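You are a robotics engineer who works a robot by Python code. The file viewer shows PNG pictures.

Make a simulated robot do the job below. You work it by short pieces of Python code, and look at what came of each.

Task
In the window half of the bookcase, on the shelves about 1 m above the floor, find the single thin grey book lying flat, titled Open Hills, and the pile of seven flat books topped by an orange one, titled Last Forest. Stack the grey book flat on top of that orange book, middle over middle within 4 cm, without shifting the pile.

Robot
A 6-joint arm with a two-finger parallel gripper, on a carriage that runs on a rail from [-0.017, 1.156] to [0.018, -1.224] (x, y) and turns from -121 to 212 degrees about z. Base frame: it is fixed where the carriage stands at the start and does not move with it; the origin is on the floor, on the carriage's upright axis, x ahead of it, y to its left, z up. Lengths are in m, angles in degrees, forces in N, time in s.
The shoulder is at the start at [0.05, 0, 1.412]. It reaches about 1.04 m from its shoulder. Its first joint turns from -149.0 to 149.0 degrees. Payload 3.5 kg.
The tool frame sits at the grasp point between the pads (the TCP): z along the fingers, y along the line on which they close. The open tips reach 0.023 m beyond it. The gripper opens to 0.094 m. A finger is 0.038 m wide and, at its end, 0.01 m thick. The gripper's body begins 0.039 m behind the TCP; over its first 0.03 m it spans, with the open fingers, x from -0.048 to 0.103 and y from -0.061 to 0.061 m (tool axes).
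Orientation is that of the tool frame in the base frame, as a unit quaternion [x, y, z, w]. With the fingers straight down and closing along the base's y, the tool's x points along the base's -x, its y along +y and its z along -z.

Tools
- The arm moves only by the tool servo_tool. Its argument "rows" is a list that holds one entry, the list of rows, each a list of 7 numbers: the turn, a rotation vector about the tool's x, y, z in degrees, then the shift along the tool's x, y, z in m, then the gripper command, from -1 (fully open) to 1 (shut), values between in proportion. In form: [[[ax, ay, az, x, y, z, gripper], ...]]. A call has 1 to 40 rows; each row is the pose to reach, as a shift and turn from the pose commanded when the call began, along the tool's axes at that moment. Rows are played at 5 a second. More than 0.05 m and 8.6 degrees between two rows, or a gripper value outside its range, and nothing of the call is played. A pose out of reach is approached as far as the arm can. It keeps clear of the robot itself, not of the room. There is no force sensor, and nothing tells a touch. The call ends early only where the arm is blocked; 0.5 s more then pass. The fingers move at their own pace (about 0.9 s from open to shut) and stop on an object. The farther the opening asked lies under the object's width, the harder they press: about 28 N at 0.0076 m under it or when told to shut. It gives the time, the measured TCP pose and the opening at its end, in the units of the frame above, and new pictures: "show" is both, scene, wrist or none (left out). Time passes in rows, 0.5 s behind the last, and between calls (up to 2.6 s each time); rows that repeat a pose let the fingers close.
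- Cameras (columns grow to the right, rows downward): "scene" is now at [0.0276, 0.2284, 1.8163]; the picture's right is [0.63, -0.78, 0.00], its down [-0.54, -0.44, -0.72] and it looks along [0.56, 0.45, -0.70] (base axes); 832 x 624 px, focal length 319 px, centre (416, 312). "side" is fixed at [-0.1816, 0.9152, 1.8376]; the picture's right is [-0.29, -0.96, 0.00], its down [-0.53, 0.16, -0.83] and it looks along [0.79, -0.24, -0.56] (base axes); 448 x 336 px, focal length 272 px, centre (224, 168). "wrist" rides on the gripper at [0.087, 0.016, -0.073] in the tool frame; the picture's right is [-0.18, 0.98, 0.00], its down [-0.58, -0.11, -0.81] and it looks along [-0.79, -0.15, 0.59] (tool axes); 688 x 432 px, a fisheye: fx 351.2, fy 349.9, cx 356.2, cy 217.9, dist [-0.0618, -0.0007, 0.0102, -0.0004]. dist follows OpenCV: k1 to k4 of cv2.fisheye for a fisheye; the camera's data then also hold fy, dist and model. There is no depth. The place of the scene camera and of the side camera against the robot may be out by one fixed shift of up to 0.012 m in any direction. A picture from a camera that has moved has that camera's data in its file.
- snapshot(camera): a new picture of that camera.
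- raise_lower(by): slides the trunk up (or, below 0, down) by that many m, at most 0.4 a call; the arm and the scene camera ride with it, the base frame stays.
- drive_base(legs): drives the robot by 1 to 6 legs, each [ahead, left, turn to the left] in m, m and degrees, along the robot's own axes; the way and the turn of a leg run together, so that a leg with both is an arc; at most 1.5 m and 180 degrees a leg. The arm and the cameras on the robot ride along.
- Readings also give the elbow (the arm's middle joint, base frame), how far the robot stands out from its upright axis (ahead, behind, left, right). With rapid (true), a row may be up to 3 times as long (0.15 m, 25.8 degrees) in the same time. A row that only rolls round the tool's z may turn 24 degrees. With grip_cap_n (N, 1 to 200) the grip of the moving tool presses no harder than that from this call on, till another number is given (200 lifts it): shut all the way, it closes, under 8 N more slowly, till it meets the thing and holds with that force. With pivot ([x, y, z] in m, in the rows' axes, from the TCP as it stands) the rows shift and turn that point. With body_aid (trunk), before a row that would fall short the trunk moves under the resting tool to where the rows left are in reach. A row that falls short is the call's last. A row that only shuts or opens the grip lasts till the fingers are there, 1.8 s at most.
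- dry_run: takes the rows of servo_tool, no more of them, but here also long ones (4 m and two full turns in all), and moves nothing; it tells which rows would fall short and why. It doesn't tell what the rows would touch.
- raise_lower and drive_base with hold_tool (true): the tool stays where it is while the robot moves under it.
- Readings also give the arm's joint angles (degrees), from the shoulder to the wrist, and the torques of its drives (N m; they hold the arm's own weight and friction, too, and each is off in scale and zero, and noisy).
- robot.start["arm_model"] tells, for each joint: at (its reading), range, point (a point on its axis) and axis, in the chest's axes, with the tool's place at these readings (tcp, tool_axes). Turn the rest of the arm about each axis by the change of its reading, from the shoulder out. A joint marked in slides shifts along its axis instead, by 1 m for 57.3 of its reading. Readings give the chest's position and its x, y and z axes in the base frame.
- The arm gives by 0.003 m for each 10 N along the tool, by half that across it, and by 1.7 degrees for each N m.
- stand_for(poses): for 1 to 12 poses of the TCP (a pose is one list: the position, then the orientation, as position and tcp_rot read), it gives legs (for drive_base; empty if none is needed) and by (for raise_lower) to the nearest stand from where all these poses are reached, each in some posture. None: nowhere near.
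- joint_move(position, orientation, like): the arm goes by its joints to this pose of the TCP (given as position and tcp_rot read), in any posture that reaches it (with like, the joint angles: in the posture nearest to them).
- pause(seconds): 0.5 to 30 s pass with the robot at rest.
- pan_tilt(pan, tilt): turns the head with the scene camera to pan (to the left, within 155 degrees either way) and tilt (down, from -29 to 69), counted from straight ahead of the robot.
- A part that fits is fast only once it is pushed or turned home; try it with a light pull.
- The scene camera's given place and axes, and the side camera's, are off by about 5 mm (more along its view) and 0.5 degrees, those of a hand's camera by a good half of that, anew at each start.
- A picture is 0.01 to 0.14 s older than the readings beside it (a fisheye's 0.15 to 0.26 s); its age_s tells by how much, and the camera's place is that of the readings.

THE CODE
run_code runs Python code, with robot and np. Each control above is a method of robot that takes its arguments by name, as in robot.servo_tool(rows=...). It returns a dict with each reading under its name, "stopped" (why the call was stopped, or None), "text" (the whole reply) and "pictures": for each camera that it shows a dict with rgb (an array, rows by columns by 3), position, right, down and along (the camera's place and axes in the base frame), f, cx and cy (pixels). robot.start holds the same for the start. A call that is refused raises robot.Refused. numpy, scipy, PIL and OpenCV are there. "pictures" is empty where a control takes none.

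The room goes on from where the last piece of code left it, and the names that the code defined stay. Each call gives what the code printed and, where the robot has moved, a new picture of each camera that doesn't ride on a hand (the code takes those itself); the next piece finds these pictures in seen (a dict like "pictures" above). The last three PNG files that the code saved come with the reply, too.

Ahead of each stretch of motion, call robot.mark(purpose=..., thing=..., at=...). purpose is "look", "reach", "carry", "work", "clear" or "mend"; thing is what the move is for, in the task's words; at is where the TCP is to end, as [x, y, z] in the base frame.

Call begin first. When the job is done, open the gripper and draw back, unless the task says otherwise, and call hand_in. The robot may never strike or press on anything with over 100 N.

Request:
begin()

```text
The code runs in /workdir/runs/start0.
time: 0.0
position: [0.6241, -0.1935, 1.2387]
tcp_rot: [0.0, 1.0, 0.001, 0.0]
width: 0.094
joint angles: [18.7, 0.0, 5.9, 5.9, 0.0, -90.0, -18.7]
joint torques: [-0.06, -0.02, 0.0, -0.01, 0.02, -0.03, -0.01]
elbow: [0.5271, -0.1613, 1.4089]
trunk travel left (down, up): [-0.937, 0.033]
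robot x, y, heading: [-0.0007, -0.0012, -0.0]
stands out: [0.672, 0.287, 1.367, 1.436]
chest position: [0.0009, -0.0011, 1.4127]
chest axes: [[1.0, 0.0, 0.0], [0.0, 1.0, 0.0], [0.0, 0.0, 1.0]]
head pan, tilt: [38.8, 44.0]
at 0 s; pictures: scene, side
```

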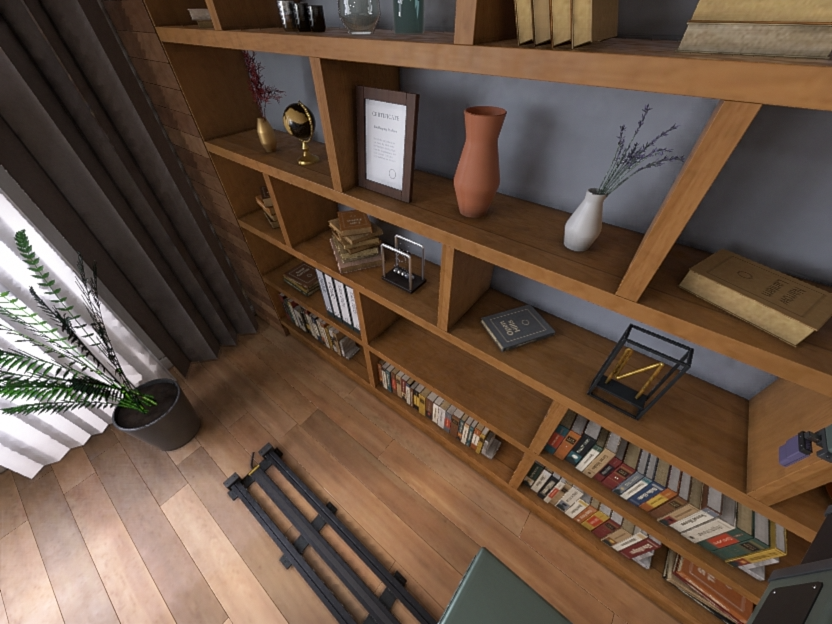

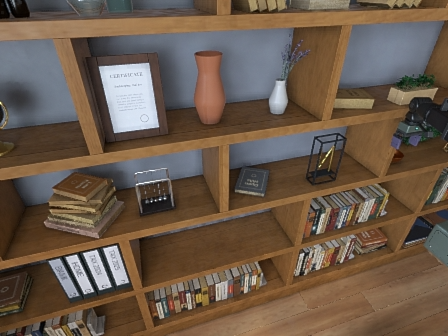

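```python
import numpy as np, cv2, json
from PIL import Image
s=robot.start
for k,v in s.items():
    if k not in('pictures',): print(k, v if k!='arm_model' else json.dumps(v,default=str))
for k,v in s['pictures'].items():
    print(k,{a:b for a,b in v.items() if a!='rgb'})
def crop(p,box,z,name):
    im=Image.fromarray(p['rgb']).crop(box); im=im.resize((im.width*z,im.height*z),Image.BICUBIC); im.save(name)
P0=s['pictures']
crop(P0['scene'],(300,180,600,380),4,'a.png')
crop(P0['side'],(20,130,320,260),4,'b.png')
```

```text
stopped None
text time: 0.0
position: [0.6241, -0.1935, 1.2387]
tcp_rot: [0.0, 1.0, 0.001, 0.0]
width: 0.094
joint angles: [18.7, 0.0, 5.9, 5.9, 0.0, -90.0, -18.7]
joint torques: [-0.06, -0.02, 0.0, -0.01, 0.02, -0.03, -0.01]
elbow: [0.5271, -0.1613, 1.4089]
trunk travel left (down, up): [-0.937, 0.033]
robot x, y, heading: [-0.0007, -0.0012, -0.0]
stands out: [0.672, 0.287, 1.367, 1.436]
chest position: [0.0009, -0.0011, 1.4127]
chest axes: [[1.0, 0.0, 0.0], [0.0, 1.0, 0.0], [0.0, 0.0, 1.0]]
head pan, tilt: [38.8, 44.0]
time 0.0
position [0.6241, -0.1935, 1.2387]
tcp_rot [0.0, 1.0, 0.001, 0.0]
width 0.094
joint angles [18.7, 0.0, 5.9, 5.9, 0.0, -90.0, -18.7]
joint torques [-0.06, -0.02, 0.0, -0.01, 0.02, -0.03, -0.01]
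elbow [0.5271, -0.1613, 1.4089]
trunk travel left (down, up) [-0.937, 0.033]
robot x, y, heading [-0.0007, -0.0012, -0.0]
stands out [0.672, 0.287, 1.367, 1.436]
chest position [0.0009, -0.0011, 1.4127]
chest axes [[1.0, 0.0, 0.0], [0.0, 1.0, 0.0], [0.0, 0.0, 1.0]]
head pan, tilt [38.8, 44.0]
arm_model {"at": [18.66, 0.0, 5.89, 5.89, 0.0, -90.0, -18.66], "range": [[-147.0, 147.0], [0.0, 0.0], [0.0, 14.0], [0.0, 14.0], [-164.0, 164.0], [-115.0, 115.0], [-172.0, 172.0]], "point": [[0.05, 0.0, -0.11], [0.05, 0.0, 0.0], [0.4126, -0.1225, 0.0], [0.5289, -0.1617, 0.0], [0.5289, -0.1617, 0.0], [0.6237, -0.1937, 0.0], [0.6237, -0.1937, -0.065]], "axis": [[0.0, 0.0, -1.0], [0.0, 0.0, 0.0], [0.9475, -0.3199, 0.0], [0.9475, -0.3199, 0.0], [0.9475, -0.3199, 0.0], [-0.3199, -0.9474, 0.0001], [0.0, -0.0001, -1.0]], "slides": [false, false, true, true, false, false, false], "tcp": [0.6237, -0.1937, -0.172], "tool_axes": [[-1.0, 0.0, 0.0], [0.0, 1.0, -0.0001], [0.0, -0.0001, -1.0]]}
scene {'position': array([0.0276, 0.2284, 1.8163]), 'right': array([ 0.6264, -0.7795,  0.    ]), 'down': array([-0.5419, -0.4355, -0.7188]), 'along': array([ 0.5603,  0.4503, -0.6952]), 'f': 319.4, 'cx': 416.0, 'cy': 312.0, 'age_s': 0.034}
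wrist {'position': array([ 0.5354, -0.1781,  1.3152]), 'right': array([1.832e-01, 9.831e-01, 2.000e-04]), 'down': array([ 0.5818, -0.1086,  0.8061]), 'along': array([ 0.7925, -0.1474, -0.5918]), 'f': 351.2, 'cx': 356.2, 'cy': 217.9, 'fy': 349.9, 'dist': array([-0.0618, -0.0007,  0.0102, -0.0004]), 'model': 'fisheye', 'age_s': 0.218}
side {'position': array([-0.1816,  0.9152,  1.8376]), 'right': array([-0.2898, -0.9571,  0.    ]), 'down': array([-0.5346,  0.1619, -0.8295]), 'along': array([ 0.7939, -0.2404, -0.5585]), 'f': 271.6, 'cx': 224.0, 'cy': 168.0, 'age_s': 0.077}
at 0 s; pictures: a.png, b.png
```

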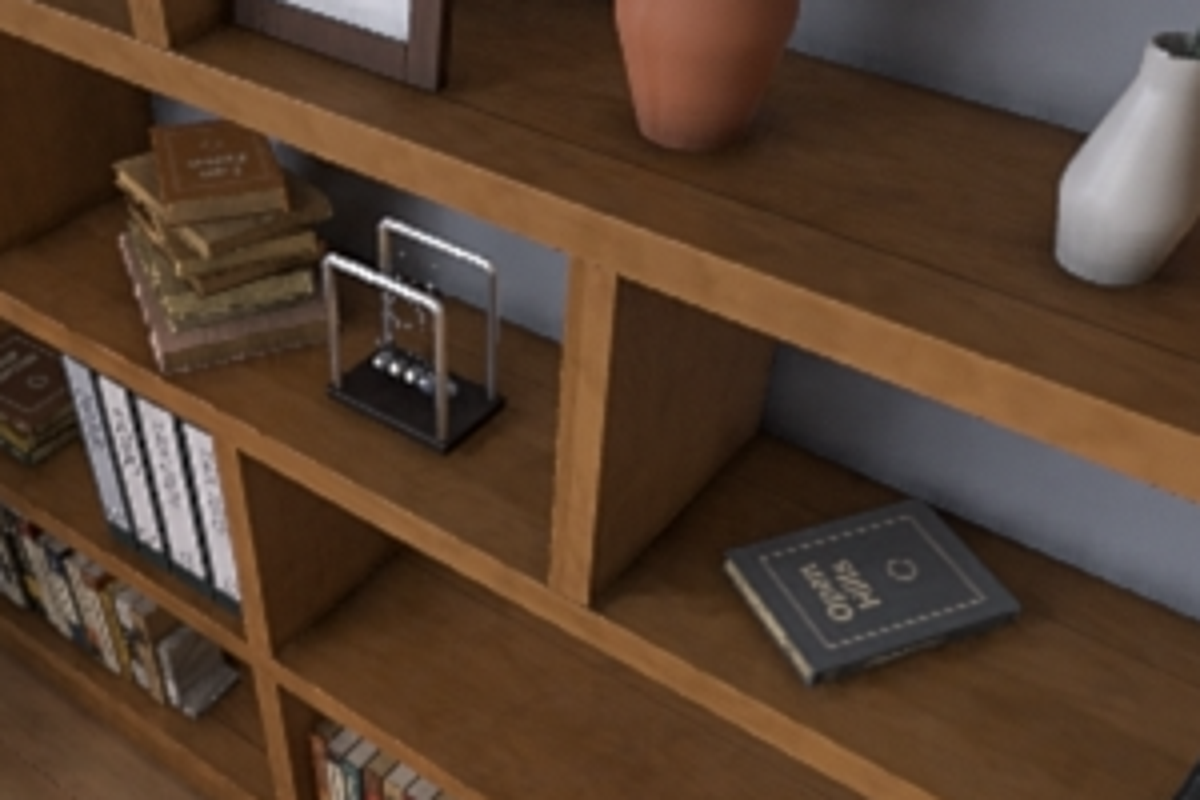

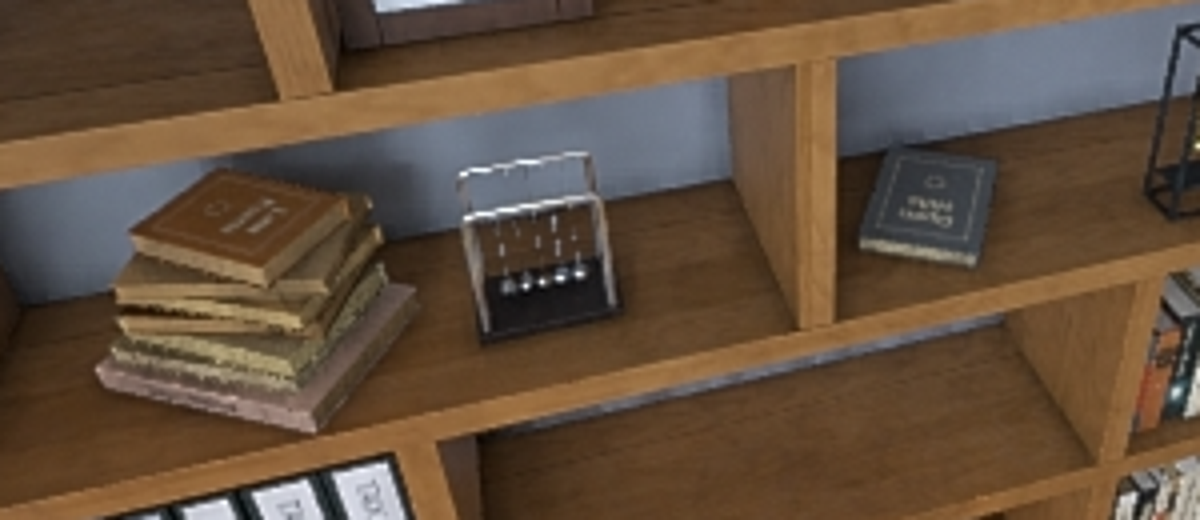

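```python
def ray(p,u,v):
    if p.get('model')=='fisheye':
        K=np.array([[p['f'],0,p['cx']],[0,p['fy'],p['cy']],[0,0,1]])
        x,y=cv2.fisheye.undistortPoints(np.array([[[u,v]]],float),K,np.array(p['dist'],float))[0,0]
    else:
        x=(u-p['cx'])/p['f']; y=(v-p['cy'])/p['f']
    d=np.array(p['along'])+x*np.array(p['right'])+y*np.array(p['down'])
    return np.array(p['position']),d/np.linalg.norm(d)
def proj(p,X):
    d=np.array(X,float)-p['position']; c=np.array([d@p['right'],d@p['down'],d@p['along']])
    if p.get('model')=='fisheye':
        r=np.hypot(c[0],c[1]); th=np.arctan2(r,c[2]); k=p['dist']
        td=th*(1+k[0]*th**2+k[1]*th**4+k[2]*th**6+k[3]*th**8)
        return np.array([p['cx']+p['f']*td*c[0]/r,p['cy']+p['fy']*td*c[1]/r])
    return np.array([p['cx']+p['f']*c[0]/c[2],p['cy']+p['f']*c[1]/c[2]])
def tri(*obs):
    A=np.zeros((3,3));b=np.zeros(3);R=[]
    for p,u,v in obs:
        o,d=ray(p,u,v);M=np.eye(3)-np.outer(d,d);A+=M;b+=M@o;R.append((o,M))
    X=np.linalg.solve(A,b)
    return X.round(4),[round(float(np.linalg.norm(M@(X-o))),4) for o,M in R]
def onp(p,u,v,ax,val):
    o,d=ray(p,u,v);return (o+d*(val-o[ax])/d[ax]).round(4)
A=lambda x,y:(P0['scene'],300+x/4-.5,180+y/4-.5)
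B=lambda x,y:(P0['side'],20+x/4-.5,130+y/4-.5)
for n,a,b in [('g front-left',(725,552),(861,236)),('g front-right',(815,669),(977,254)),('g back-right',(1021,606),(997,160)),('g back-left',(920,498),(892,146)),
 ('div bottom right',(590,605),(833,324)),('div bottom left',(549,585),(801,329)),('div top right',(617,275),(836,58)),('div top left',(570,253),(797,64)),
 ('o front',(166,203),(264,268)),('o right',(286,186),(349,196)),('o back',(266,135),(219,167)),('o left',(151,128),(131,233)),('pile bottom front',(165,375),(316,433)),
 ('div back left bottom',(760,432),(735,180)),('cradle fr',(445,455),(621,315)),('cradle fl',(329,396),(484,343))]:
    print(n,tri(A(*a),B(*b)))
Image.fromarray(P0['wrist']['rgb']).save('w.png')
```

```text
g front-left (array([0.812 , 0.5576, 1.002 ]), [0.0031, 0.0031])
g front-right (array([0.745 , 0.4311, 0.9959]), [0.0031, 0.0031])
g back-right (array([0.9199, 0.3245, 0.9984]), [0.0038, 0.0038])
g back-left (array([0.9914, 0.4514, 1.001 ]), [0.0032, 0.0032])
div bottom right (array([0.7035, 0.6284, 0.9729]), [0.0015, 0.0015])
div bottom left (array([0.696 , 0.6684, 0.9807]), [0.003, 0.003])
div top right (array([0.6978, 0.6295, 1.323 ]), [0.0038, 0.0038])
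div top left (array([0.6965, 0.6695, 1.3247]), [0.0028, 0.0028])
o front (array([0.743 , 1.1916, 1.1588]), [0.0039, 0.0039])
o right (array([0.8415, 1.119 , 1.1604]), [0.0039, 0.0039])
o back (array([0.9526, 1.2613, 1.1398]), [0.0149, 0.0149])
o left (array([0.8403, 1.3256, 1.1594]), [0.0035, 0.0035])
pile bottom front (array([0.6972, 1.1859, 0.9731]), [0.0049, 0.0049])
div back left bottom (array([1.079 , 0.6569, 0.9223]), [0.0063, 0.0063])
cradle fr (array([0.7819, 0.8604, 0.9761]), [0.0044, 0.0044])
cradle fl (array([0.7752, 1.014 , 0.9804]), [0.0045, 0.0045])
at 0 s; pictures: w.png
```

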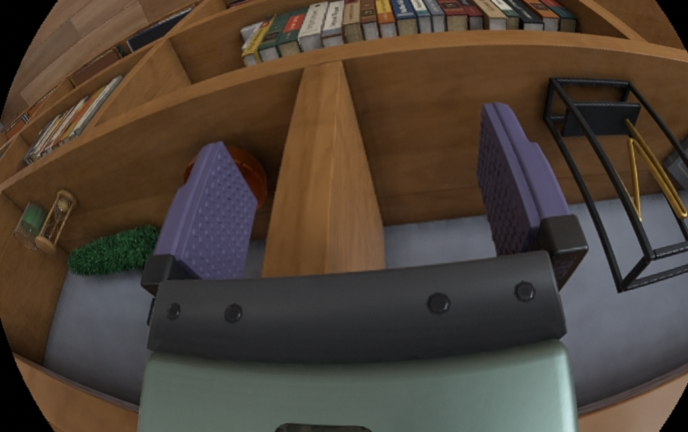

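```python
from scipy.spatial.transform import Rotation as Rot
print(robot.dry_run(rows=[[[0,0,0,0,0,0.02*i,-1] for i in range(1,14)]])['text'])
print(robot.dry_run(rows=[[[0,0,0,0,0,-0.02*i,-1] for i in range(1,6)]])['text'])
print(robot.dry_run(rows=[[[0,-8*i,0,0.02*i,0,0,-1] for i in range(1,6)]])['text'])
crop(P0['scene'],(440,250,800,520),3,'a.png')
crop(P0['scene'],(230,150,450,320),5,'b.png')
crop(P0['side'],(0,100,448,300),3,'c.png')
```

```text
would fall short: row 1, 2, 3, 4, 5, 6, 7, 8, 9, 10, 11, 12, 13 (row 1: the arm can't take that pose from this posture; short by 0.02 m and 0.0 degrees; no clear posture reaches the last pose from here; with body_aid the robot looks for a place from which the rows are in reach)
would fall short: row 1, 2, 3, 4, 5 (row 1: the arm can't take that pose from this posture; short by 0.02 m and 0.0 degrees; no clear posture reaches the last pose from here; with body_aid the robot looks for a place from which the rows are in reach)
would fall short: row 2, 3, 4, 5 (row 2: the arm can't take that pose from this posture; short by 0.02 m and 8.0 degrees; no clear posture reaches the last pose from here; with body_aid the robot looks for a place from which the rows are in reach)
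at 0 s; pictures: scene, side, a.png, b.png, c.png
```

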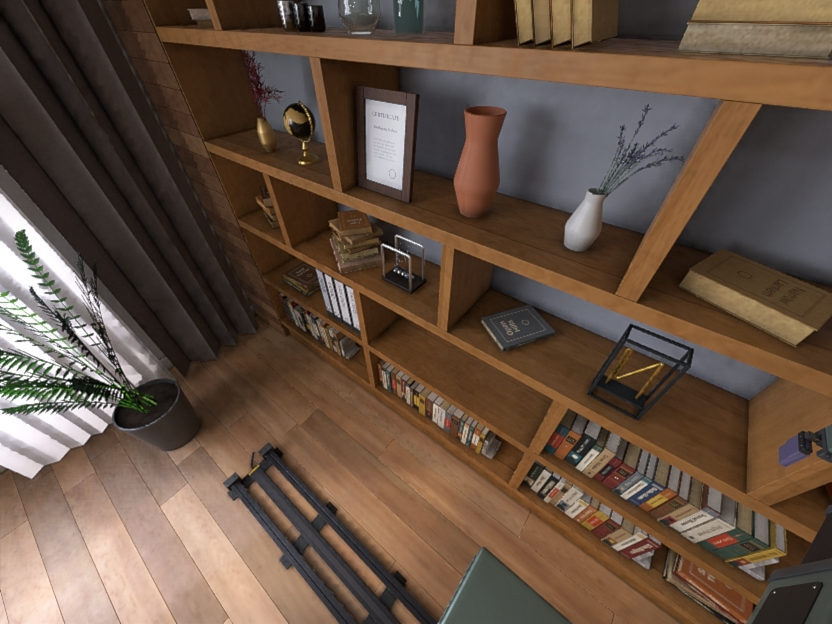

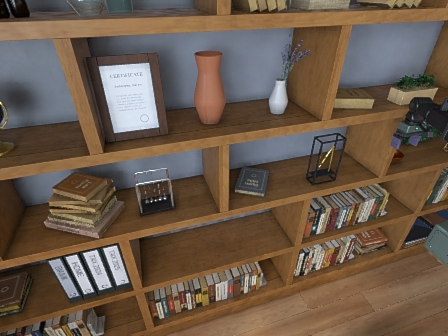

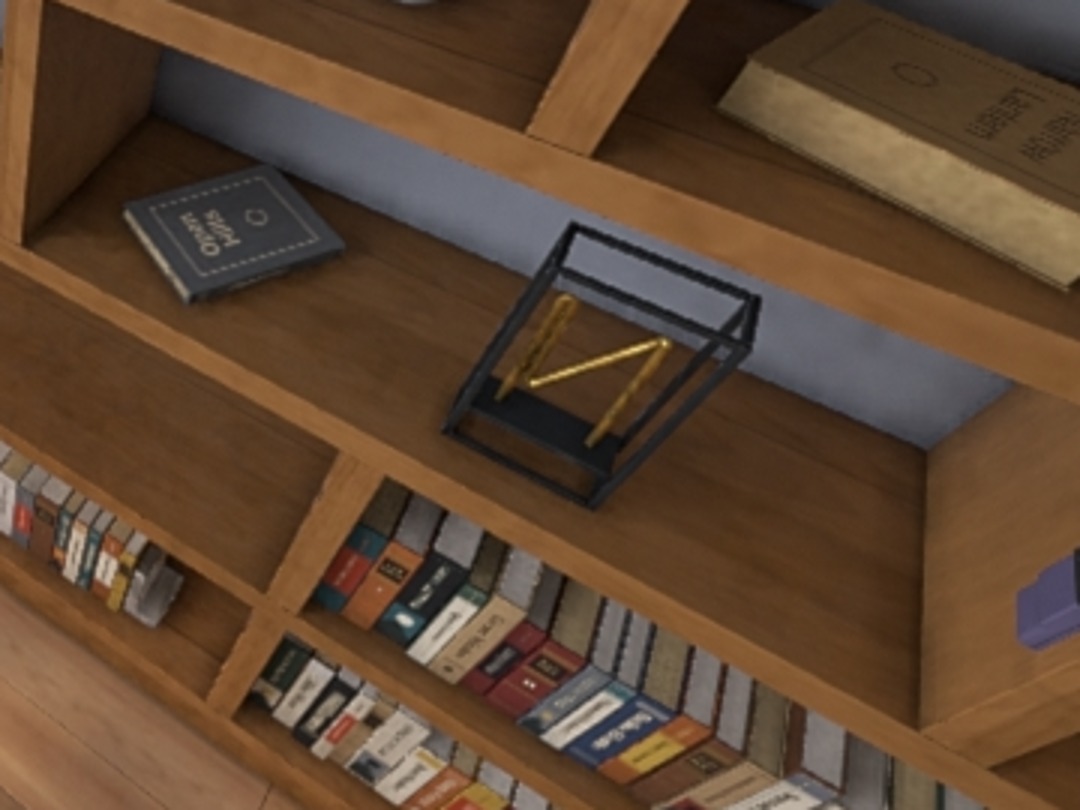

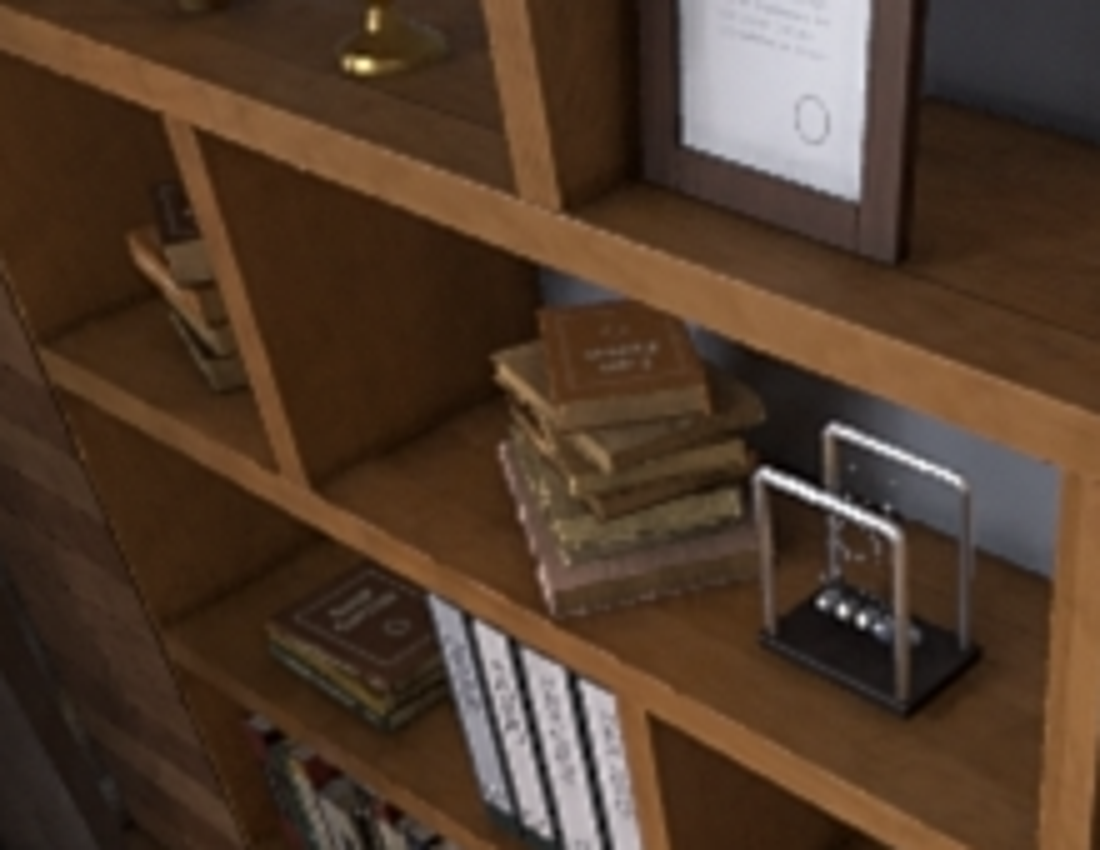

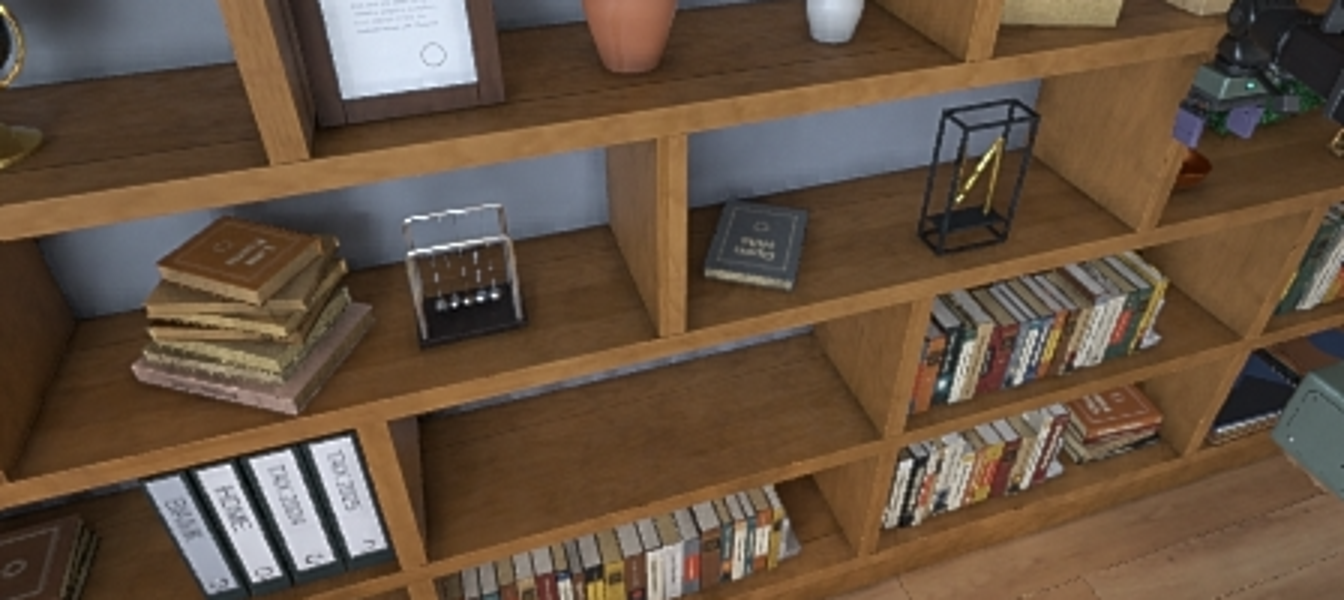

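```python
from scipy.optimize import least_squares
sc,sd,wr=P0['scene'],P0['side'],P0['wrist']
A2=lambda x,y:(sc,440+x/3-.5,250+y/3-.5)
A3=lambda x,y:(sc,230+x/5-.5,150+y/5-.5)
C2=lambda x,y:(sd,x/3-.5,100+y/3-.5)
W=lambda x,y:(wr,x,y)
for n,o in [('rdiv',(A2(920,730),C2(1140,232),W(342,61))),('sc fr',(A2(592,508),C2(1006,240),W(549,78))),('sc fl',(A2(444,432),C2(936,253),W(630,81))),
   ('rdiv back',(A2(928,450),C2(1036,154),W(383,226))),('sc top fr',(A2(752,348),C2(1038,115),W(650,257))),('sc top br',(A2(758,296),C2(1012,100),W(619,290))),('sc top fl',(A2(555,268),C2(966,127))),
   ('ldiv',(A3(315,487),C2(10,482)))]:
    print(n,tri(*o), tri(*o[:2]))
for z in (0.97,0.98):
    print(z,[onp(*A2(*q),2,z) for q in [(153,115),(928,450),(25,246),(920,730)]],[onp(*C2(*q),2,z) for q in [(76,320),(610,225),(10,482),(1140,232)]],[onp(wr,*q,2,z) for q in [(383,226),(480,217),(342,61),(480,52),(600,55)]])
crop(wr,(260,20,688,320),3,'a.png')
crop(sd,(360,80,448,180),8,'b.png')
crop(sc,(732,400,832,624),4,'c.png')
```

```text
rdiv (array([ 0.7045, -0.2237,  0.9867]), [0.0012, 0.0016, 0.0021]) (array([ 0.7081, -0.2261,  0.9842]), [0.0002, 0.0002])
sc fr (array([0.7523, 0.0185, 0.9819]), [0.0009, 0.005, 0.0048]) (array([0.7519, 0.0206, 0.9856]), [0.0026, 0.0026])
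sc fl (array([0.7503, 0.1561, 0.9827]), [0.0039, 0.0083, 0.0052]) (array([0.7579, 0.1537, 0.9786]), [0.0056, 0.0056])
rdiv back (array([ 0.9979, -0.218 ,  0.9926]), [0.0096, 0.0082, 0.0022]) (array([ 0.9871, -0.2093,  1.0014]), [0.0084, 0.0084])
sc top fr (array([0.7556, 0.0209, 1.2278]), [0.0032, 0.0053, 0.0045]) (array([0.7627, 0.0167, 1.2252]), [0.0033, 0.0033])
sc top br (array([0.8205, 0.0229, 1.2253]), [0.0025, 0.0034, 0.0028]) (array([0.826 , 0.0197, 1.2231]), [0.0022, 0.0022])
sc top fl (array([0.7546, 0.1547, 1.2277]), [0.0048, 0.0048]) (array([0.7546, 0.1547, 1.2277]), [0.0048, 0.0048])
ldiv (array([0.6906, 1.5264, 0.9709]), [0.0023, 0.0023]) (array([0.6906, 1.5264, 0.9709]), [0.0023, 0.0023])
0.97 [array([1.0147, 0.6265, 0.97  ]), array([ 1.0375, -0.2282,  0.97  ]), array([0.7028, 0.6246, 0.97  ]), array([ 0.7194, -0.2339,  0.97  ])] [array([1.0153, 1.5375, 0.97  ]), array([1.024 , 0.6723, 0.97  ]), array([0.6948, 1.5286, 0.97  ]), array([ 0.7232, -0.2453,  0.97  ])] [array([ 1.0293, -0.2231,  0.97  ]), array([ 1.0346, -0.0516,  0.97  ]), array([ 0.7106, -0.2263,  0.97  ]), array([ 0.7168, -0.0725,  0.97  ]), array([0.7152, 0.0973, 0.97  ])]
0.98 [array([1.003 , 0.6218, 0.98  ]), array([ 1.0256, -0.2228,  0.98  ]), array([0.6948, 0.6199, 0.98  ]), array([ 0.7113, -0.2284,  0.98  ])] [array([1.0015, 1.5303, 0.98  ]), array([1.0101, 0.6751, 0.98  ]), array([0.6847, 1.5216, 0.98  ]), array([ 0.7128, -0.2319,  0.98  ])] [array([ 1.015 , -0.2218,  0.98  ]), array([ 1.0202, -0.0553,  0.98  ]), array([ 0.7055, -0.2249,  0.98  ]), array([ 0.7116, -0.0755,  0.98  ]), array([0.71  , 0.0893, 0.98  ])]
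at 0 s; pictures: a.png, b.png, c.png
```

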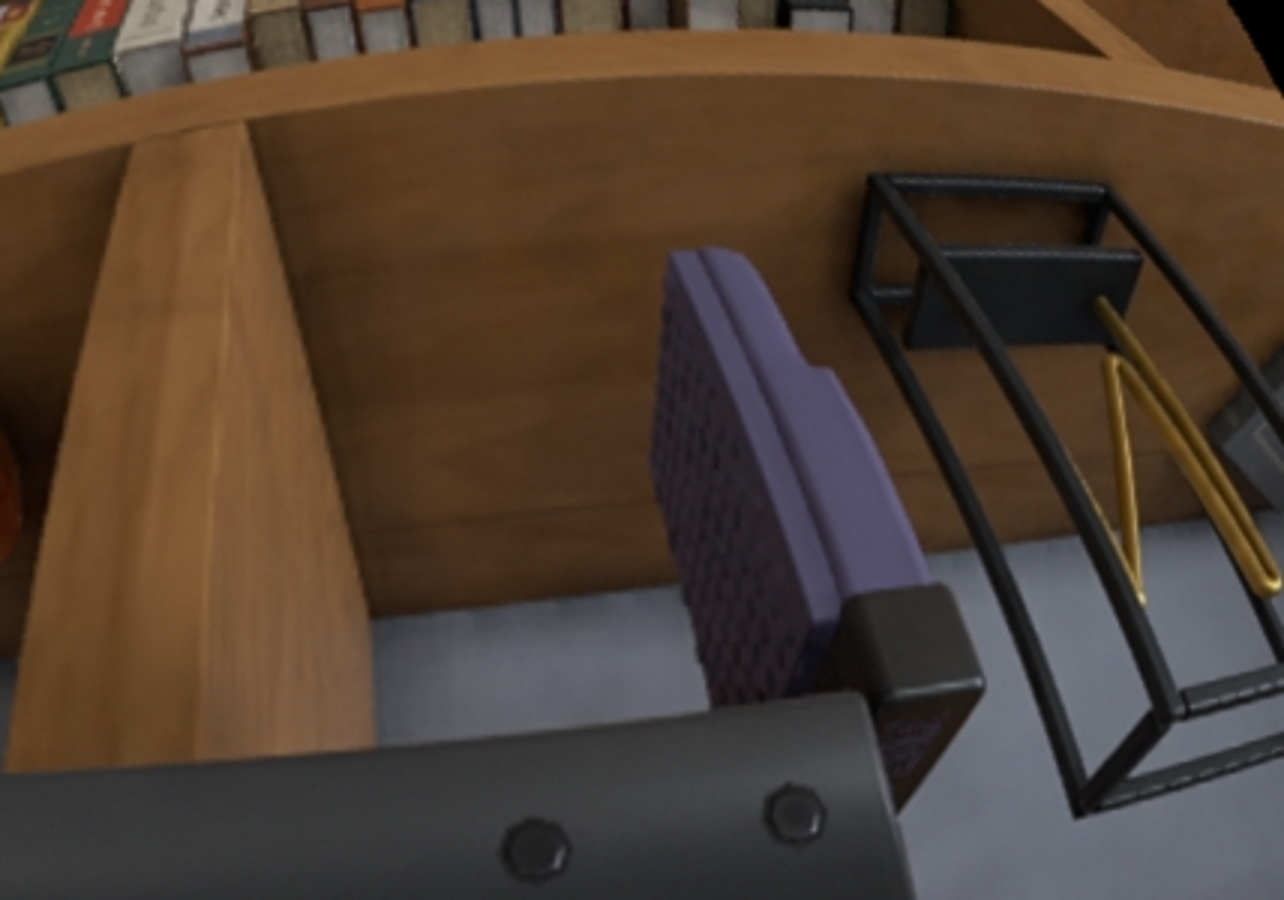

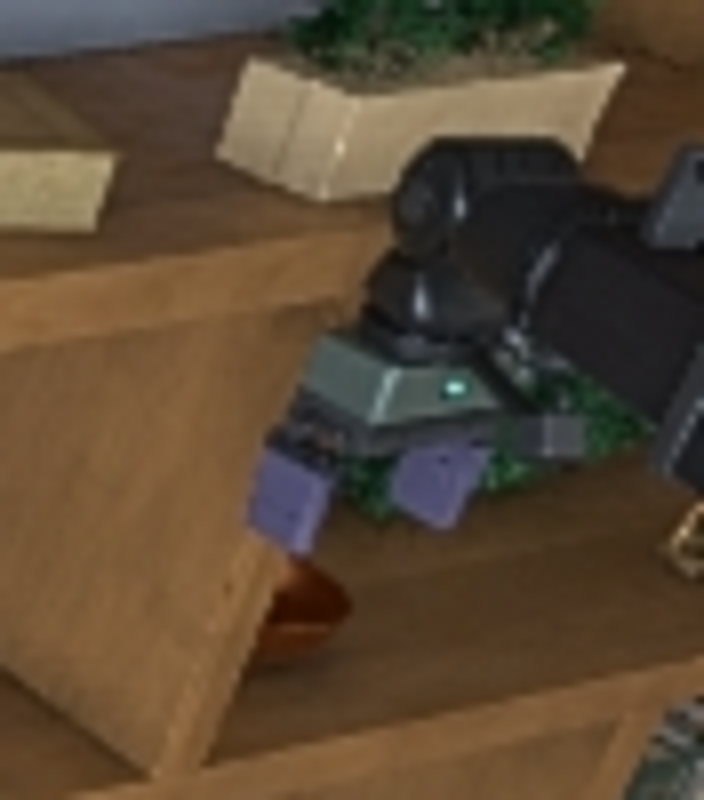

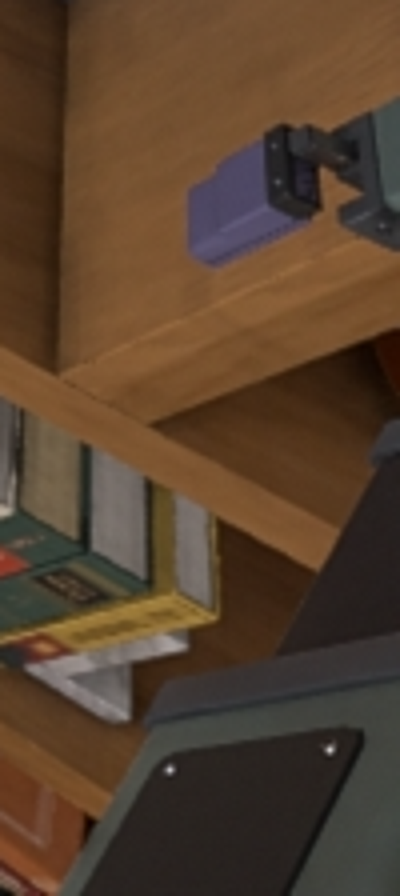

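```python
def Rz(d): return Rot.from_euler('z',d,degrees=True).as_matrix()
RDOWN=np.diag([-1.,1,-1])
L=0.172
st={'r':s}
def upd(r): st['r']=r; return r
def short(r):
    print('t',r['time'],'pos',r['position'],'q',r['tcp_rot'],'w',r['width'],'stopped',r['stopped'])
    print('  J',r['joint angles'],'T',r['joint torques'],'chest',r['chest position'],'base',r['robot x, y, heading'])
def meas(r=None):
    r=r or st['r']; return np.array(r['position']),Rot.from_quat(r['tcp_rot']).as_matrix()
def mkrows(p0,R0,poses,grips):
    rows=[]
    for (p,R),g in zip(poses,grips):
        rows.append([*map(float,Rot.from_matrix(R0.T@R).as_rotvec(degrees=True)),*map(float,R0.T@(p-p0)),float(g)])
    return rows
def ease(n):
    t=np.arange(1,n+1)/n; return t*t*(3-2*t)
def steps(p0,R0,poses):
    ps=[(p0,R0)]+poses
    return max(np.linalg.norm(a[0]-b[0]) for a,b in zip(ps,ps[1:])),max(np.degrees(Rot.from_matrix(a[1].T@b[1]).magnitude()) for a,b in zip(ps,ps[1:]))
robot.mark(purpose='reach',thing='grey book Open Hills',at=[0.60,0.45,1.239])
r=upd(robot.drive_base(legs=[[-0.0026,0.18,0]])); short(r)
S1=r['pictures']['scene']
p0,_=meas(); R0=RDOWN
p1=np.array([0.60,0.45,p0[2]])
poses=[(p0+(p1-p0)*e,R0) for e in ease(16)]
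rows=mkrows(p0,R0,poses,[-1]*16); print(steps(p0,R0,poses))
d=robot.dry_run(rows=[rows]); print(d)
```

```text
t 1.9 pos [0.6218, -0.0154, 1.2408] q [0.0, 1.0, 0.001, 0.0] w 0.094 stopped None
  J [18.7, 0.0, 5.9, 5.9, 0.0, -90.0, -18.7] T [-0.02, -0.01, -0.06, -0.04, 0.06, -0.03, -0.01] chest [-0.0024, 0.178, 1.4132] base [-0.0006, 0.1812, -0.0]
(np.float64(0.04345159459606549), np.float64(0.0))
{'stopped': None, 'text': 'every row is in reach', 'every row is in reach': '', 'pictures': {}}
at 2 s; pictures: scene, side
```

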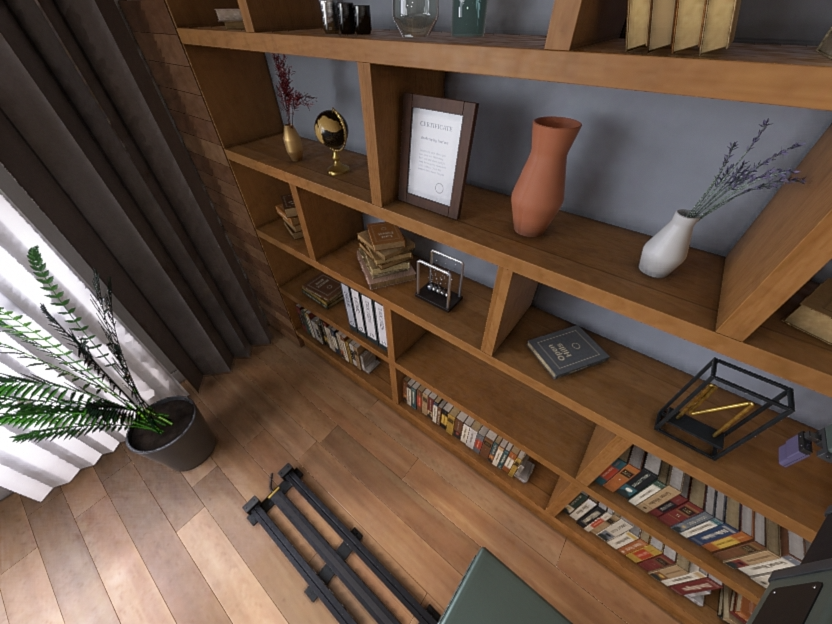

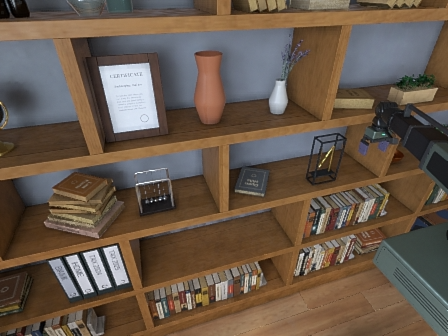

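```python
r=upd(robot.servo_tool(rows=[rows],show='both')); short(r)
cmd={'p':p1.copy(),'R':RDOWN.copy()}
W1=robot.snapshot(camera='wrist')['pictures']['wrist']; S2=r['pictures']['scene']
print({a:b for a,b in W1.items() if a!='rgb'})
crop(W1,(0,0,688,432),2,'a.png')
```

```text
t 5.6 pos [0.5991, 0.4499, 1.2403] q [0.0, 1.0, 0.001, 0.0] w 0.094 stopped None
  J [-26.2, 0.0, 6.2, 6.2, 0.0, -90.0, 26.2] T [-0.33, -0.03, -0.25, -0.23, 0.07, 0.06, 0.0] chest [-0.0038, 0.1794, 1.4122] base [-0.0006, 0.1816, -0.0]
{'position': array([0.5115, 0.4655, 1.3151]), 'right': array([ 0.184 ,  0.9829, -0.001 ]), 'down': array([ 0.5823, -0.1083,  0.8058]), 'along': array([ 0.7919, -0.1488, -0.5923]), 'f': 351.2, 'cx': 356.2, 'cy': 217.9, 'fy': 349.9, 'dist': array([-0.0618, -0.0007,  0.0102, -0.0004]), 'model': 'fisheye', 'age_s': 0.204}
at 6 s; pictures: scene, side, a.png
```

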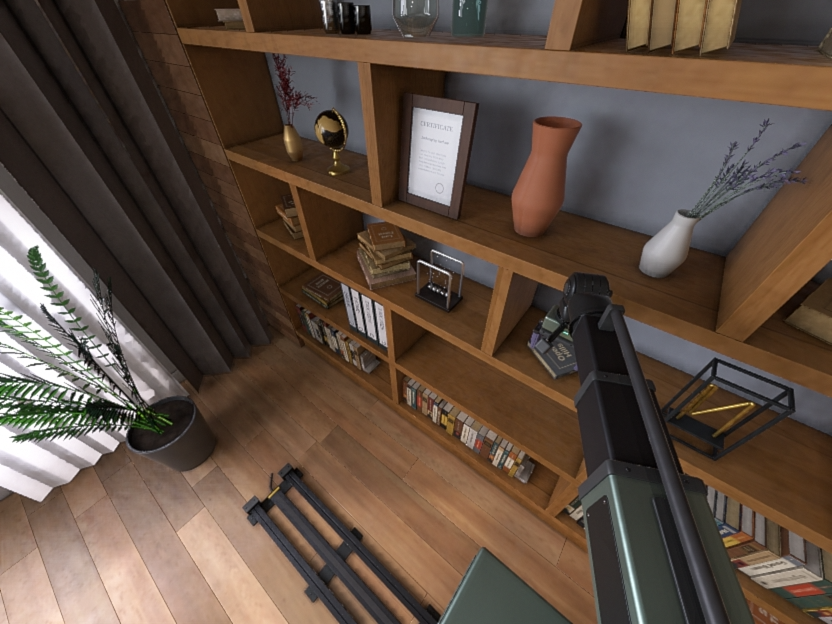

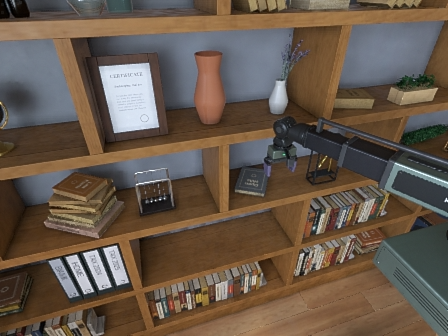

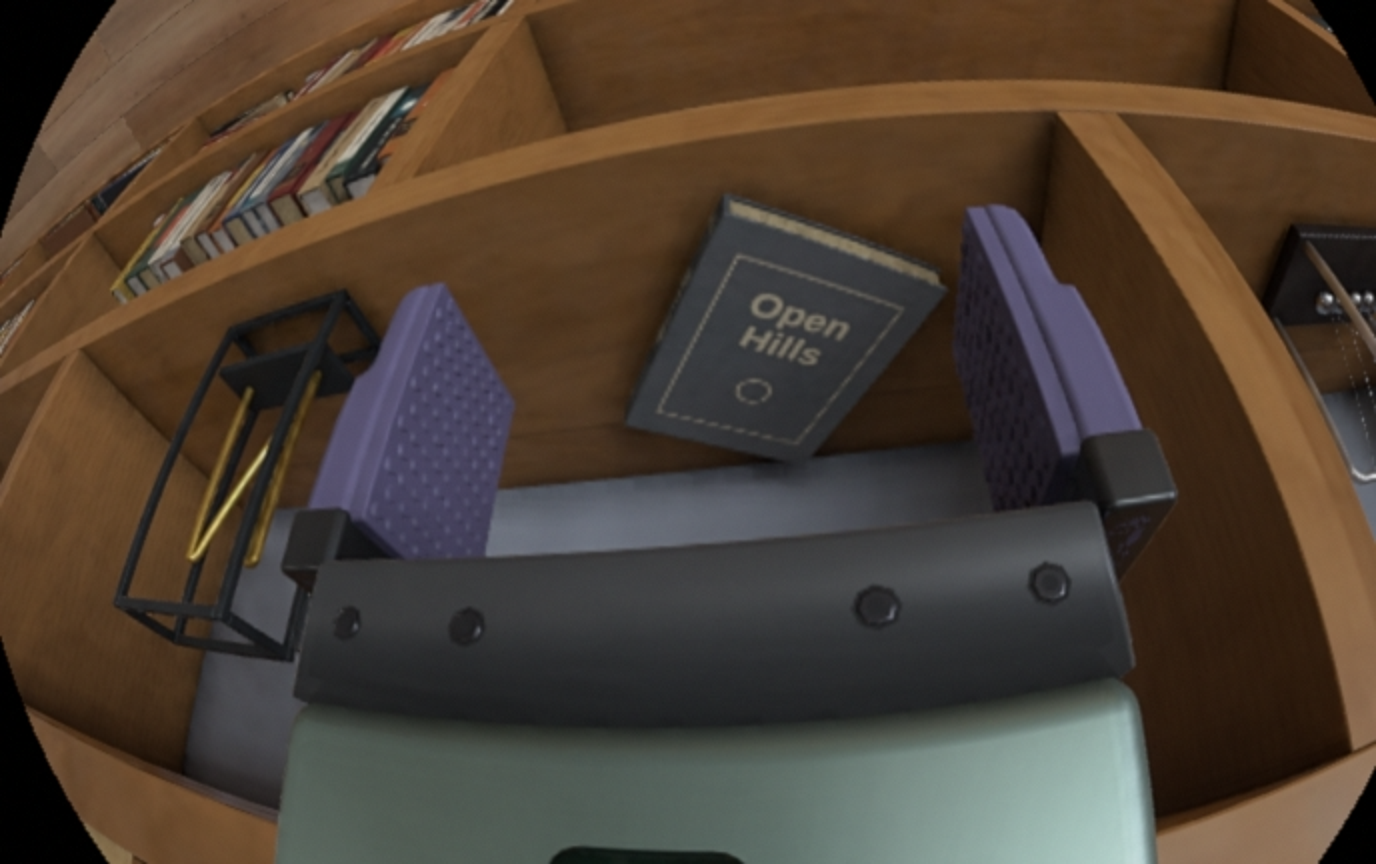

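```python
SD2=seen['side']
crop(S2,(510,250,690,430),5,'a.png')
crop(SD2,(250,100,400,200),8,'b.png')
crop(W1,(290,40,590,250),4,'c.png')
```

```text
at 6 s; pictures: a.png, b.png, c.png
```

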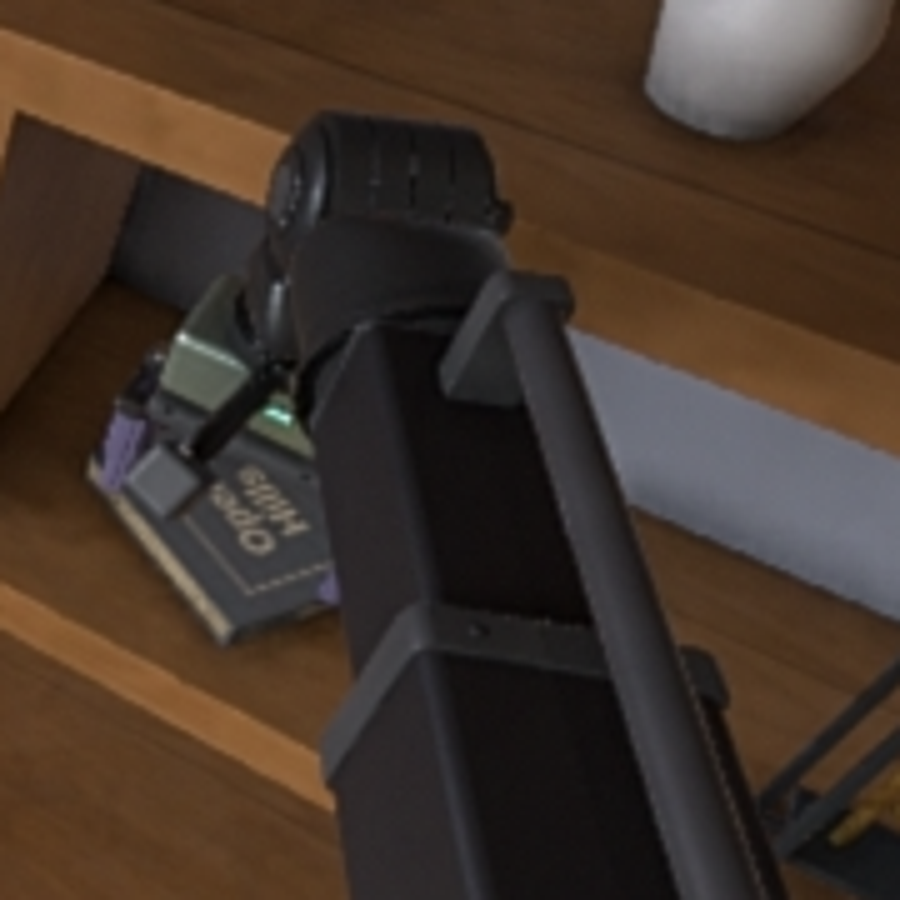

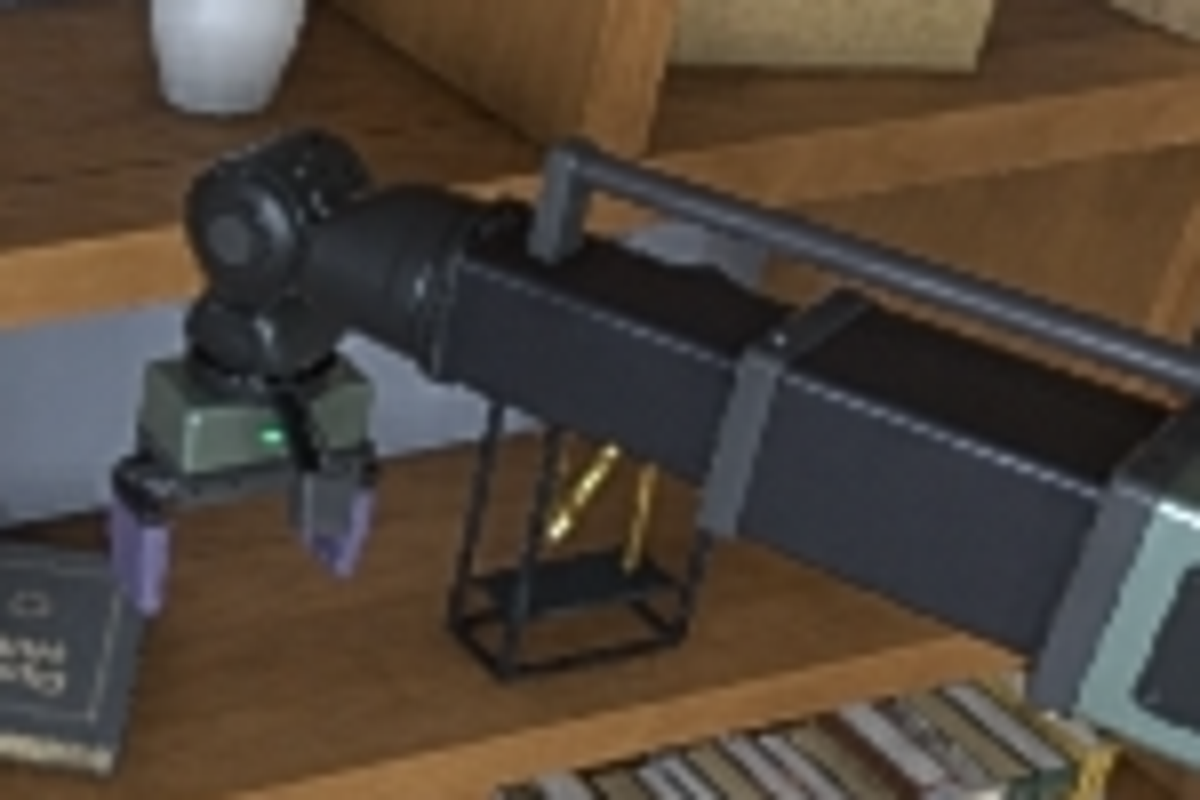

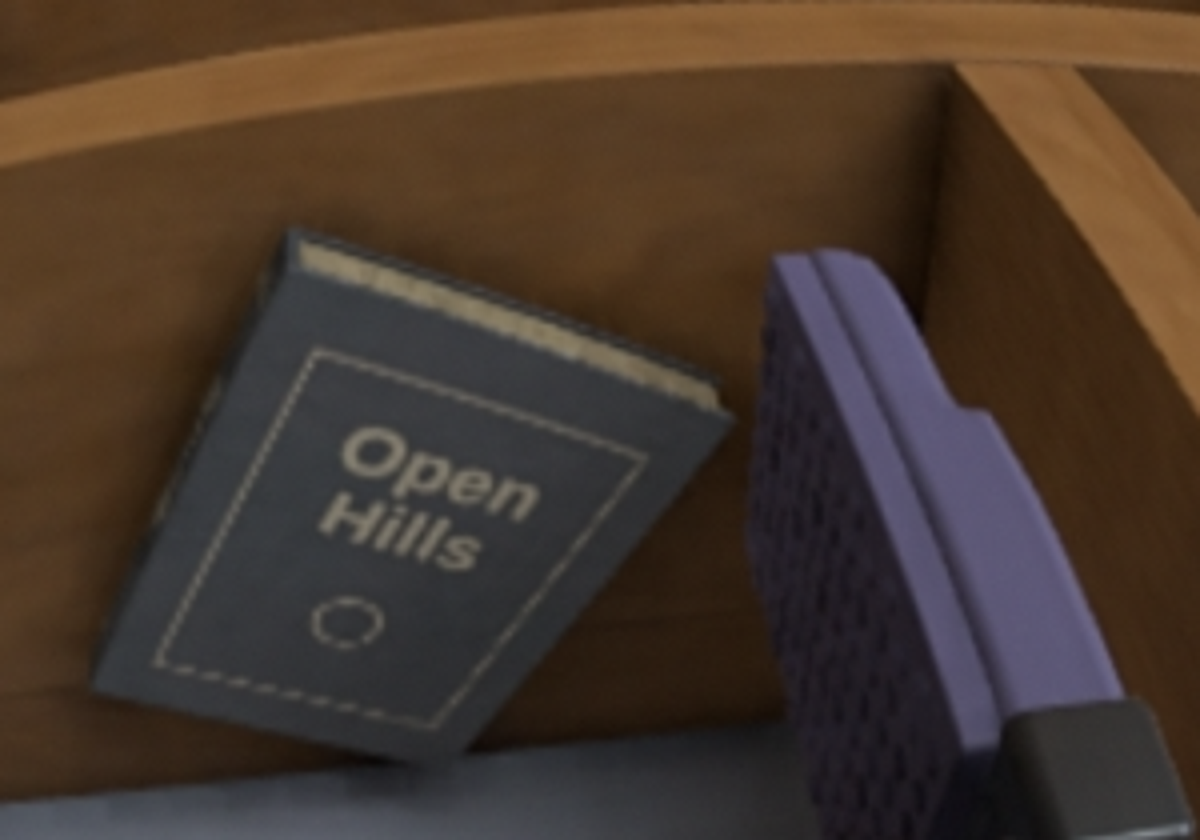

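```python
def Z(p,ox,oy,z): return lambda x,y:(p,ox+x/z-.5,oy+y/z-.5)
a=Z(S2,510,250,5); b=Z(SD2,250,100,8); c=Z(W1,290,40,4)
print('guide top',tri(a(537,280),b(572,145)))
print('wrist cap',tri(a(287,192),b(228,240)))
print('cam',tri(a(165,478),b(325,492)))
for n,o in [('fl',(c(735,419),A(725,552),B(861,236))),('fr',(c(290,266),A(815,669),B(977,254))),('br',(c(93,688),A(1021,606),B(997,160))),('divR',(c(953,67),A(590,605),B(833,324))),('divL',(c(1076,69),A(549,585),B(801,329)))]:
    print(n,tri(*o),tri(*o[:2]),tri(o[0],o[2]))
print('upper div', tri((W1,676,375),A(617,275),B(836,58)))
```

```text
guide top (array([0.49 , 0.393, 1.491]), [0.0022, 0.0022])
wrist cap (array([0.5935, 0.4807, 1.4135]), [0.0029, 0.0029])
cam (array([0.5017, 0.4694, 1.3345]), [0.0044, 0.0044])
fl (array([0.8102, 0.5575, 1.0016]), [0.0031, 0.0016, 0.0046]) (array([0.8119, 0.5582, 0.9965]), [0.0009, 0.0009]) (array([0.8097, 0.558 , 1.0031]), [0.0038, 0.0038])
fr (array([0.7392, 0.431 , 0.9981]), [0.0054, 0.0016, 0.006]) (array([0.7341, 0.4294, 1.0002]), [0.0025, 0.0025]) (array([0.7328, 0.4341, 1.0055]), [0.0054, 0.0054])
br (array([0.9179, 0.3238, 0.9966]), [0.0055, 0.001, 0.0065]) (array([0.9149, 0.3232, 0.995 ]), [0.0022, 0.0022]) (array([0.922 , 0.3222, 0.9941]), [0.006, 0.006])
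divR (array([0.699 , 0.6285, 0.9757]), [0.003, 0.0021, 0.003]) (array([0.6866, 0.6196, 0.992 ]), [0.0009, 0.0009]) (array([0.6974, 0.6294, 0.9775]), [0.0027, 0.0027])
divL (array([0.6939, 0.6681, 0.9817]), [0.0019, 0.0022, 0.0039]) (array([0.6907, 0.666 , 0.9832]), [0.0005, 0.0005]) (array([0.6938, 0.6686, 0.9833]), [0.0028, 0.0028])
upper div (array([0.6971, 0.6297, 1.3233]), [0.0005, 0.0038, 0.004])
at 6 s; pictures: none, as the robot has not moved
```

```python
robot.mark(purpose='reach',thing='grey book Open Hills',at=[0.60,0.45,1.043])
r=upd(robot.raise_lower(by=-0.197)); short(r)
W2=robot.snapshot(camera='wrist')['pictures']['wrist']
print(W2['position'])
crop(W2,(0,0,688,432),2,'a.png')
crop(W2,(290,140,590,350),4,'c.png')
```

```text
t 8.3 pos [0.599, 0.4503, 1.0439] q [0.0, 1.0, 0.001, 0.0] w 0.094 stopped None
  J [-26.2, 0.0, 6.2, 6.2, 0.0, -90.0, 26.2] T [-0.06, -0.06, 0.01, 0.03, 0.03, 0.02, -0.01] chest [-0.002, 0.1788, 1.2159] base [-0.0006, 0.1816, -0.0]
[0.5109 0.4681 1.1184]
at 8 s; pictures: scene, side, a.png, c.png
```

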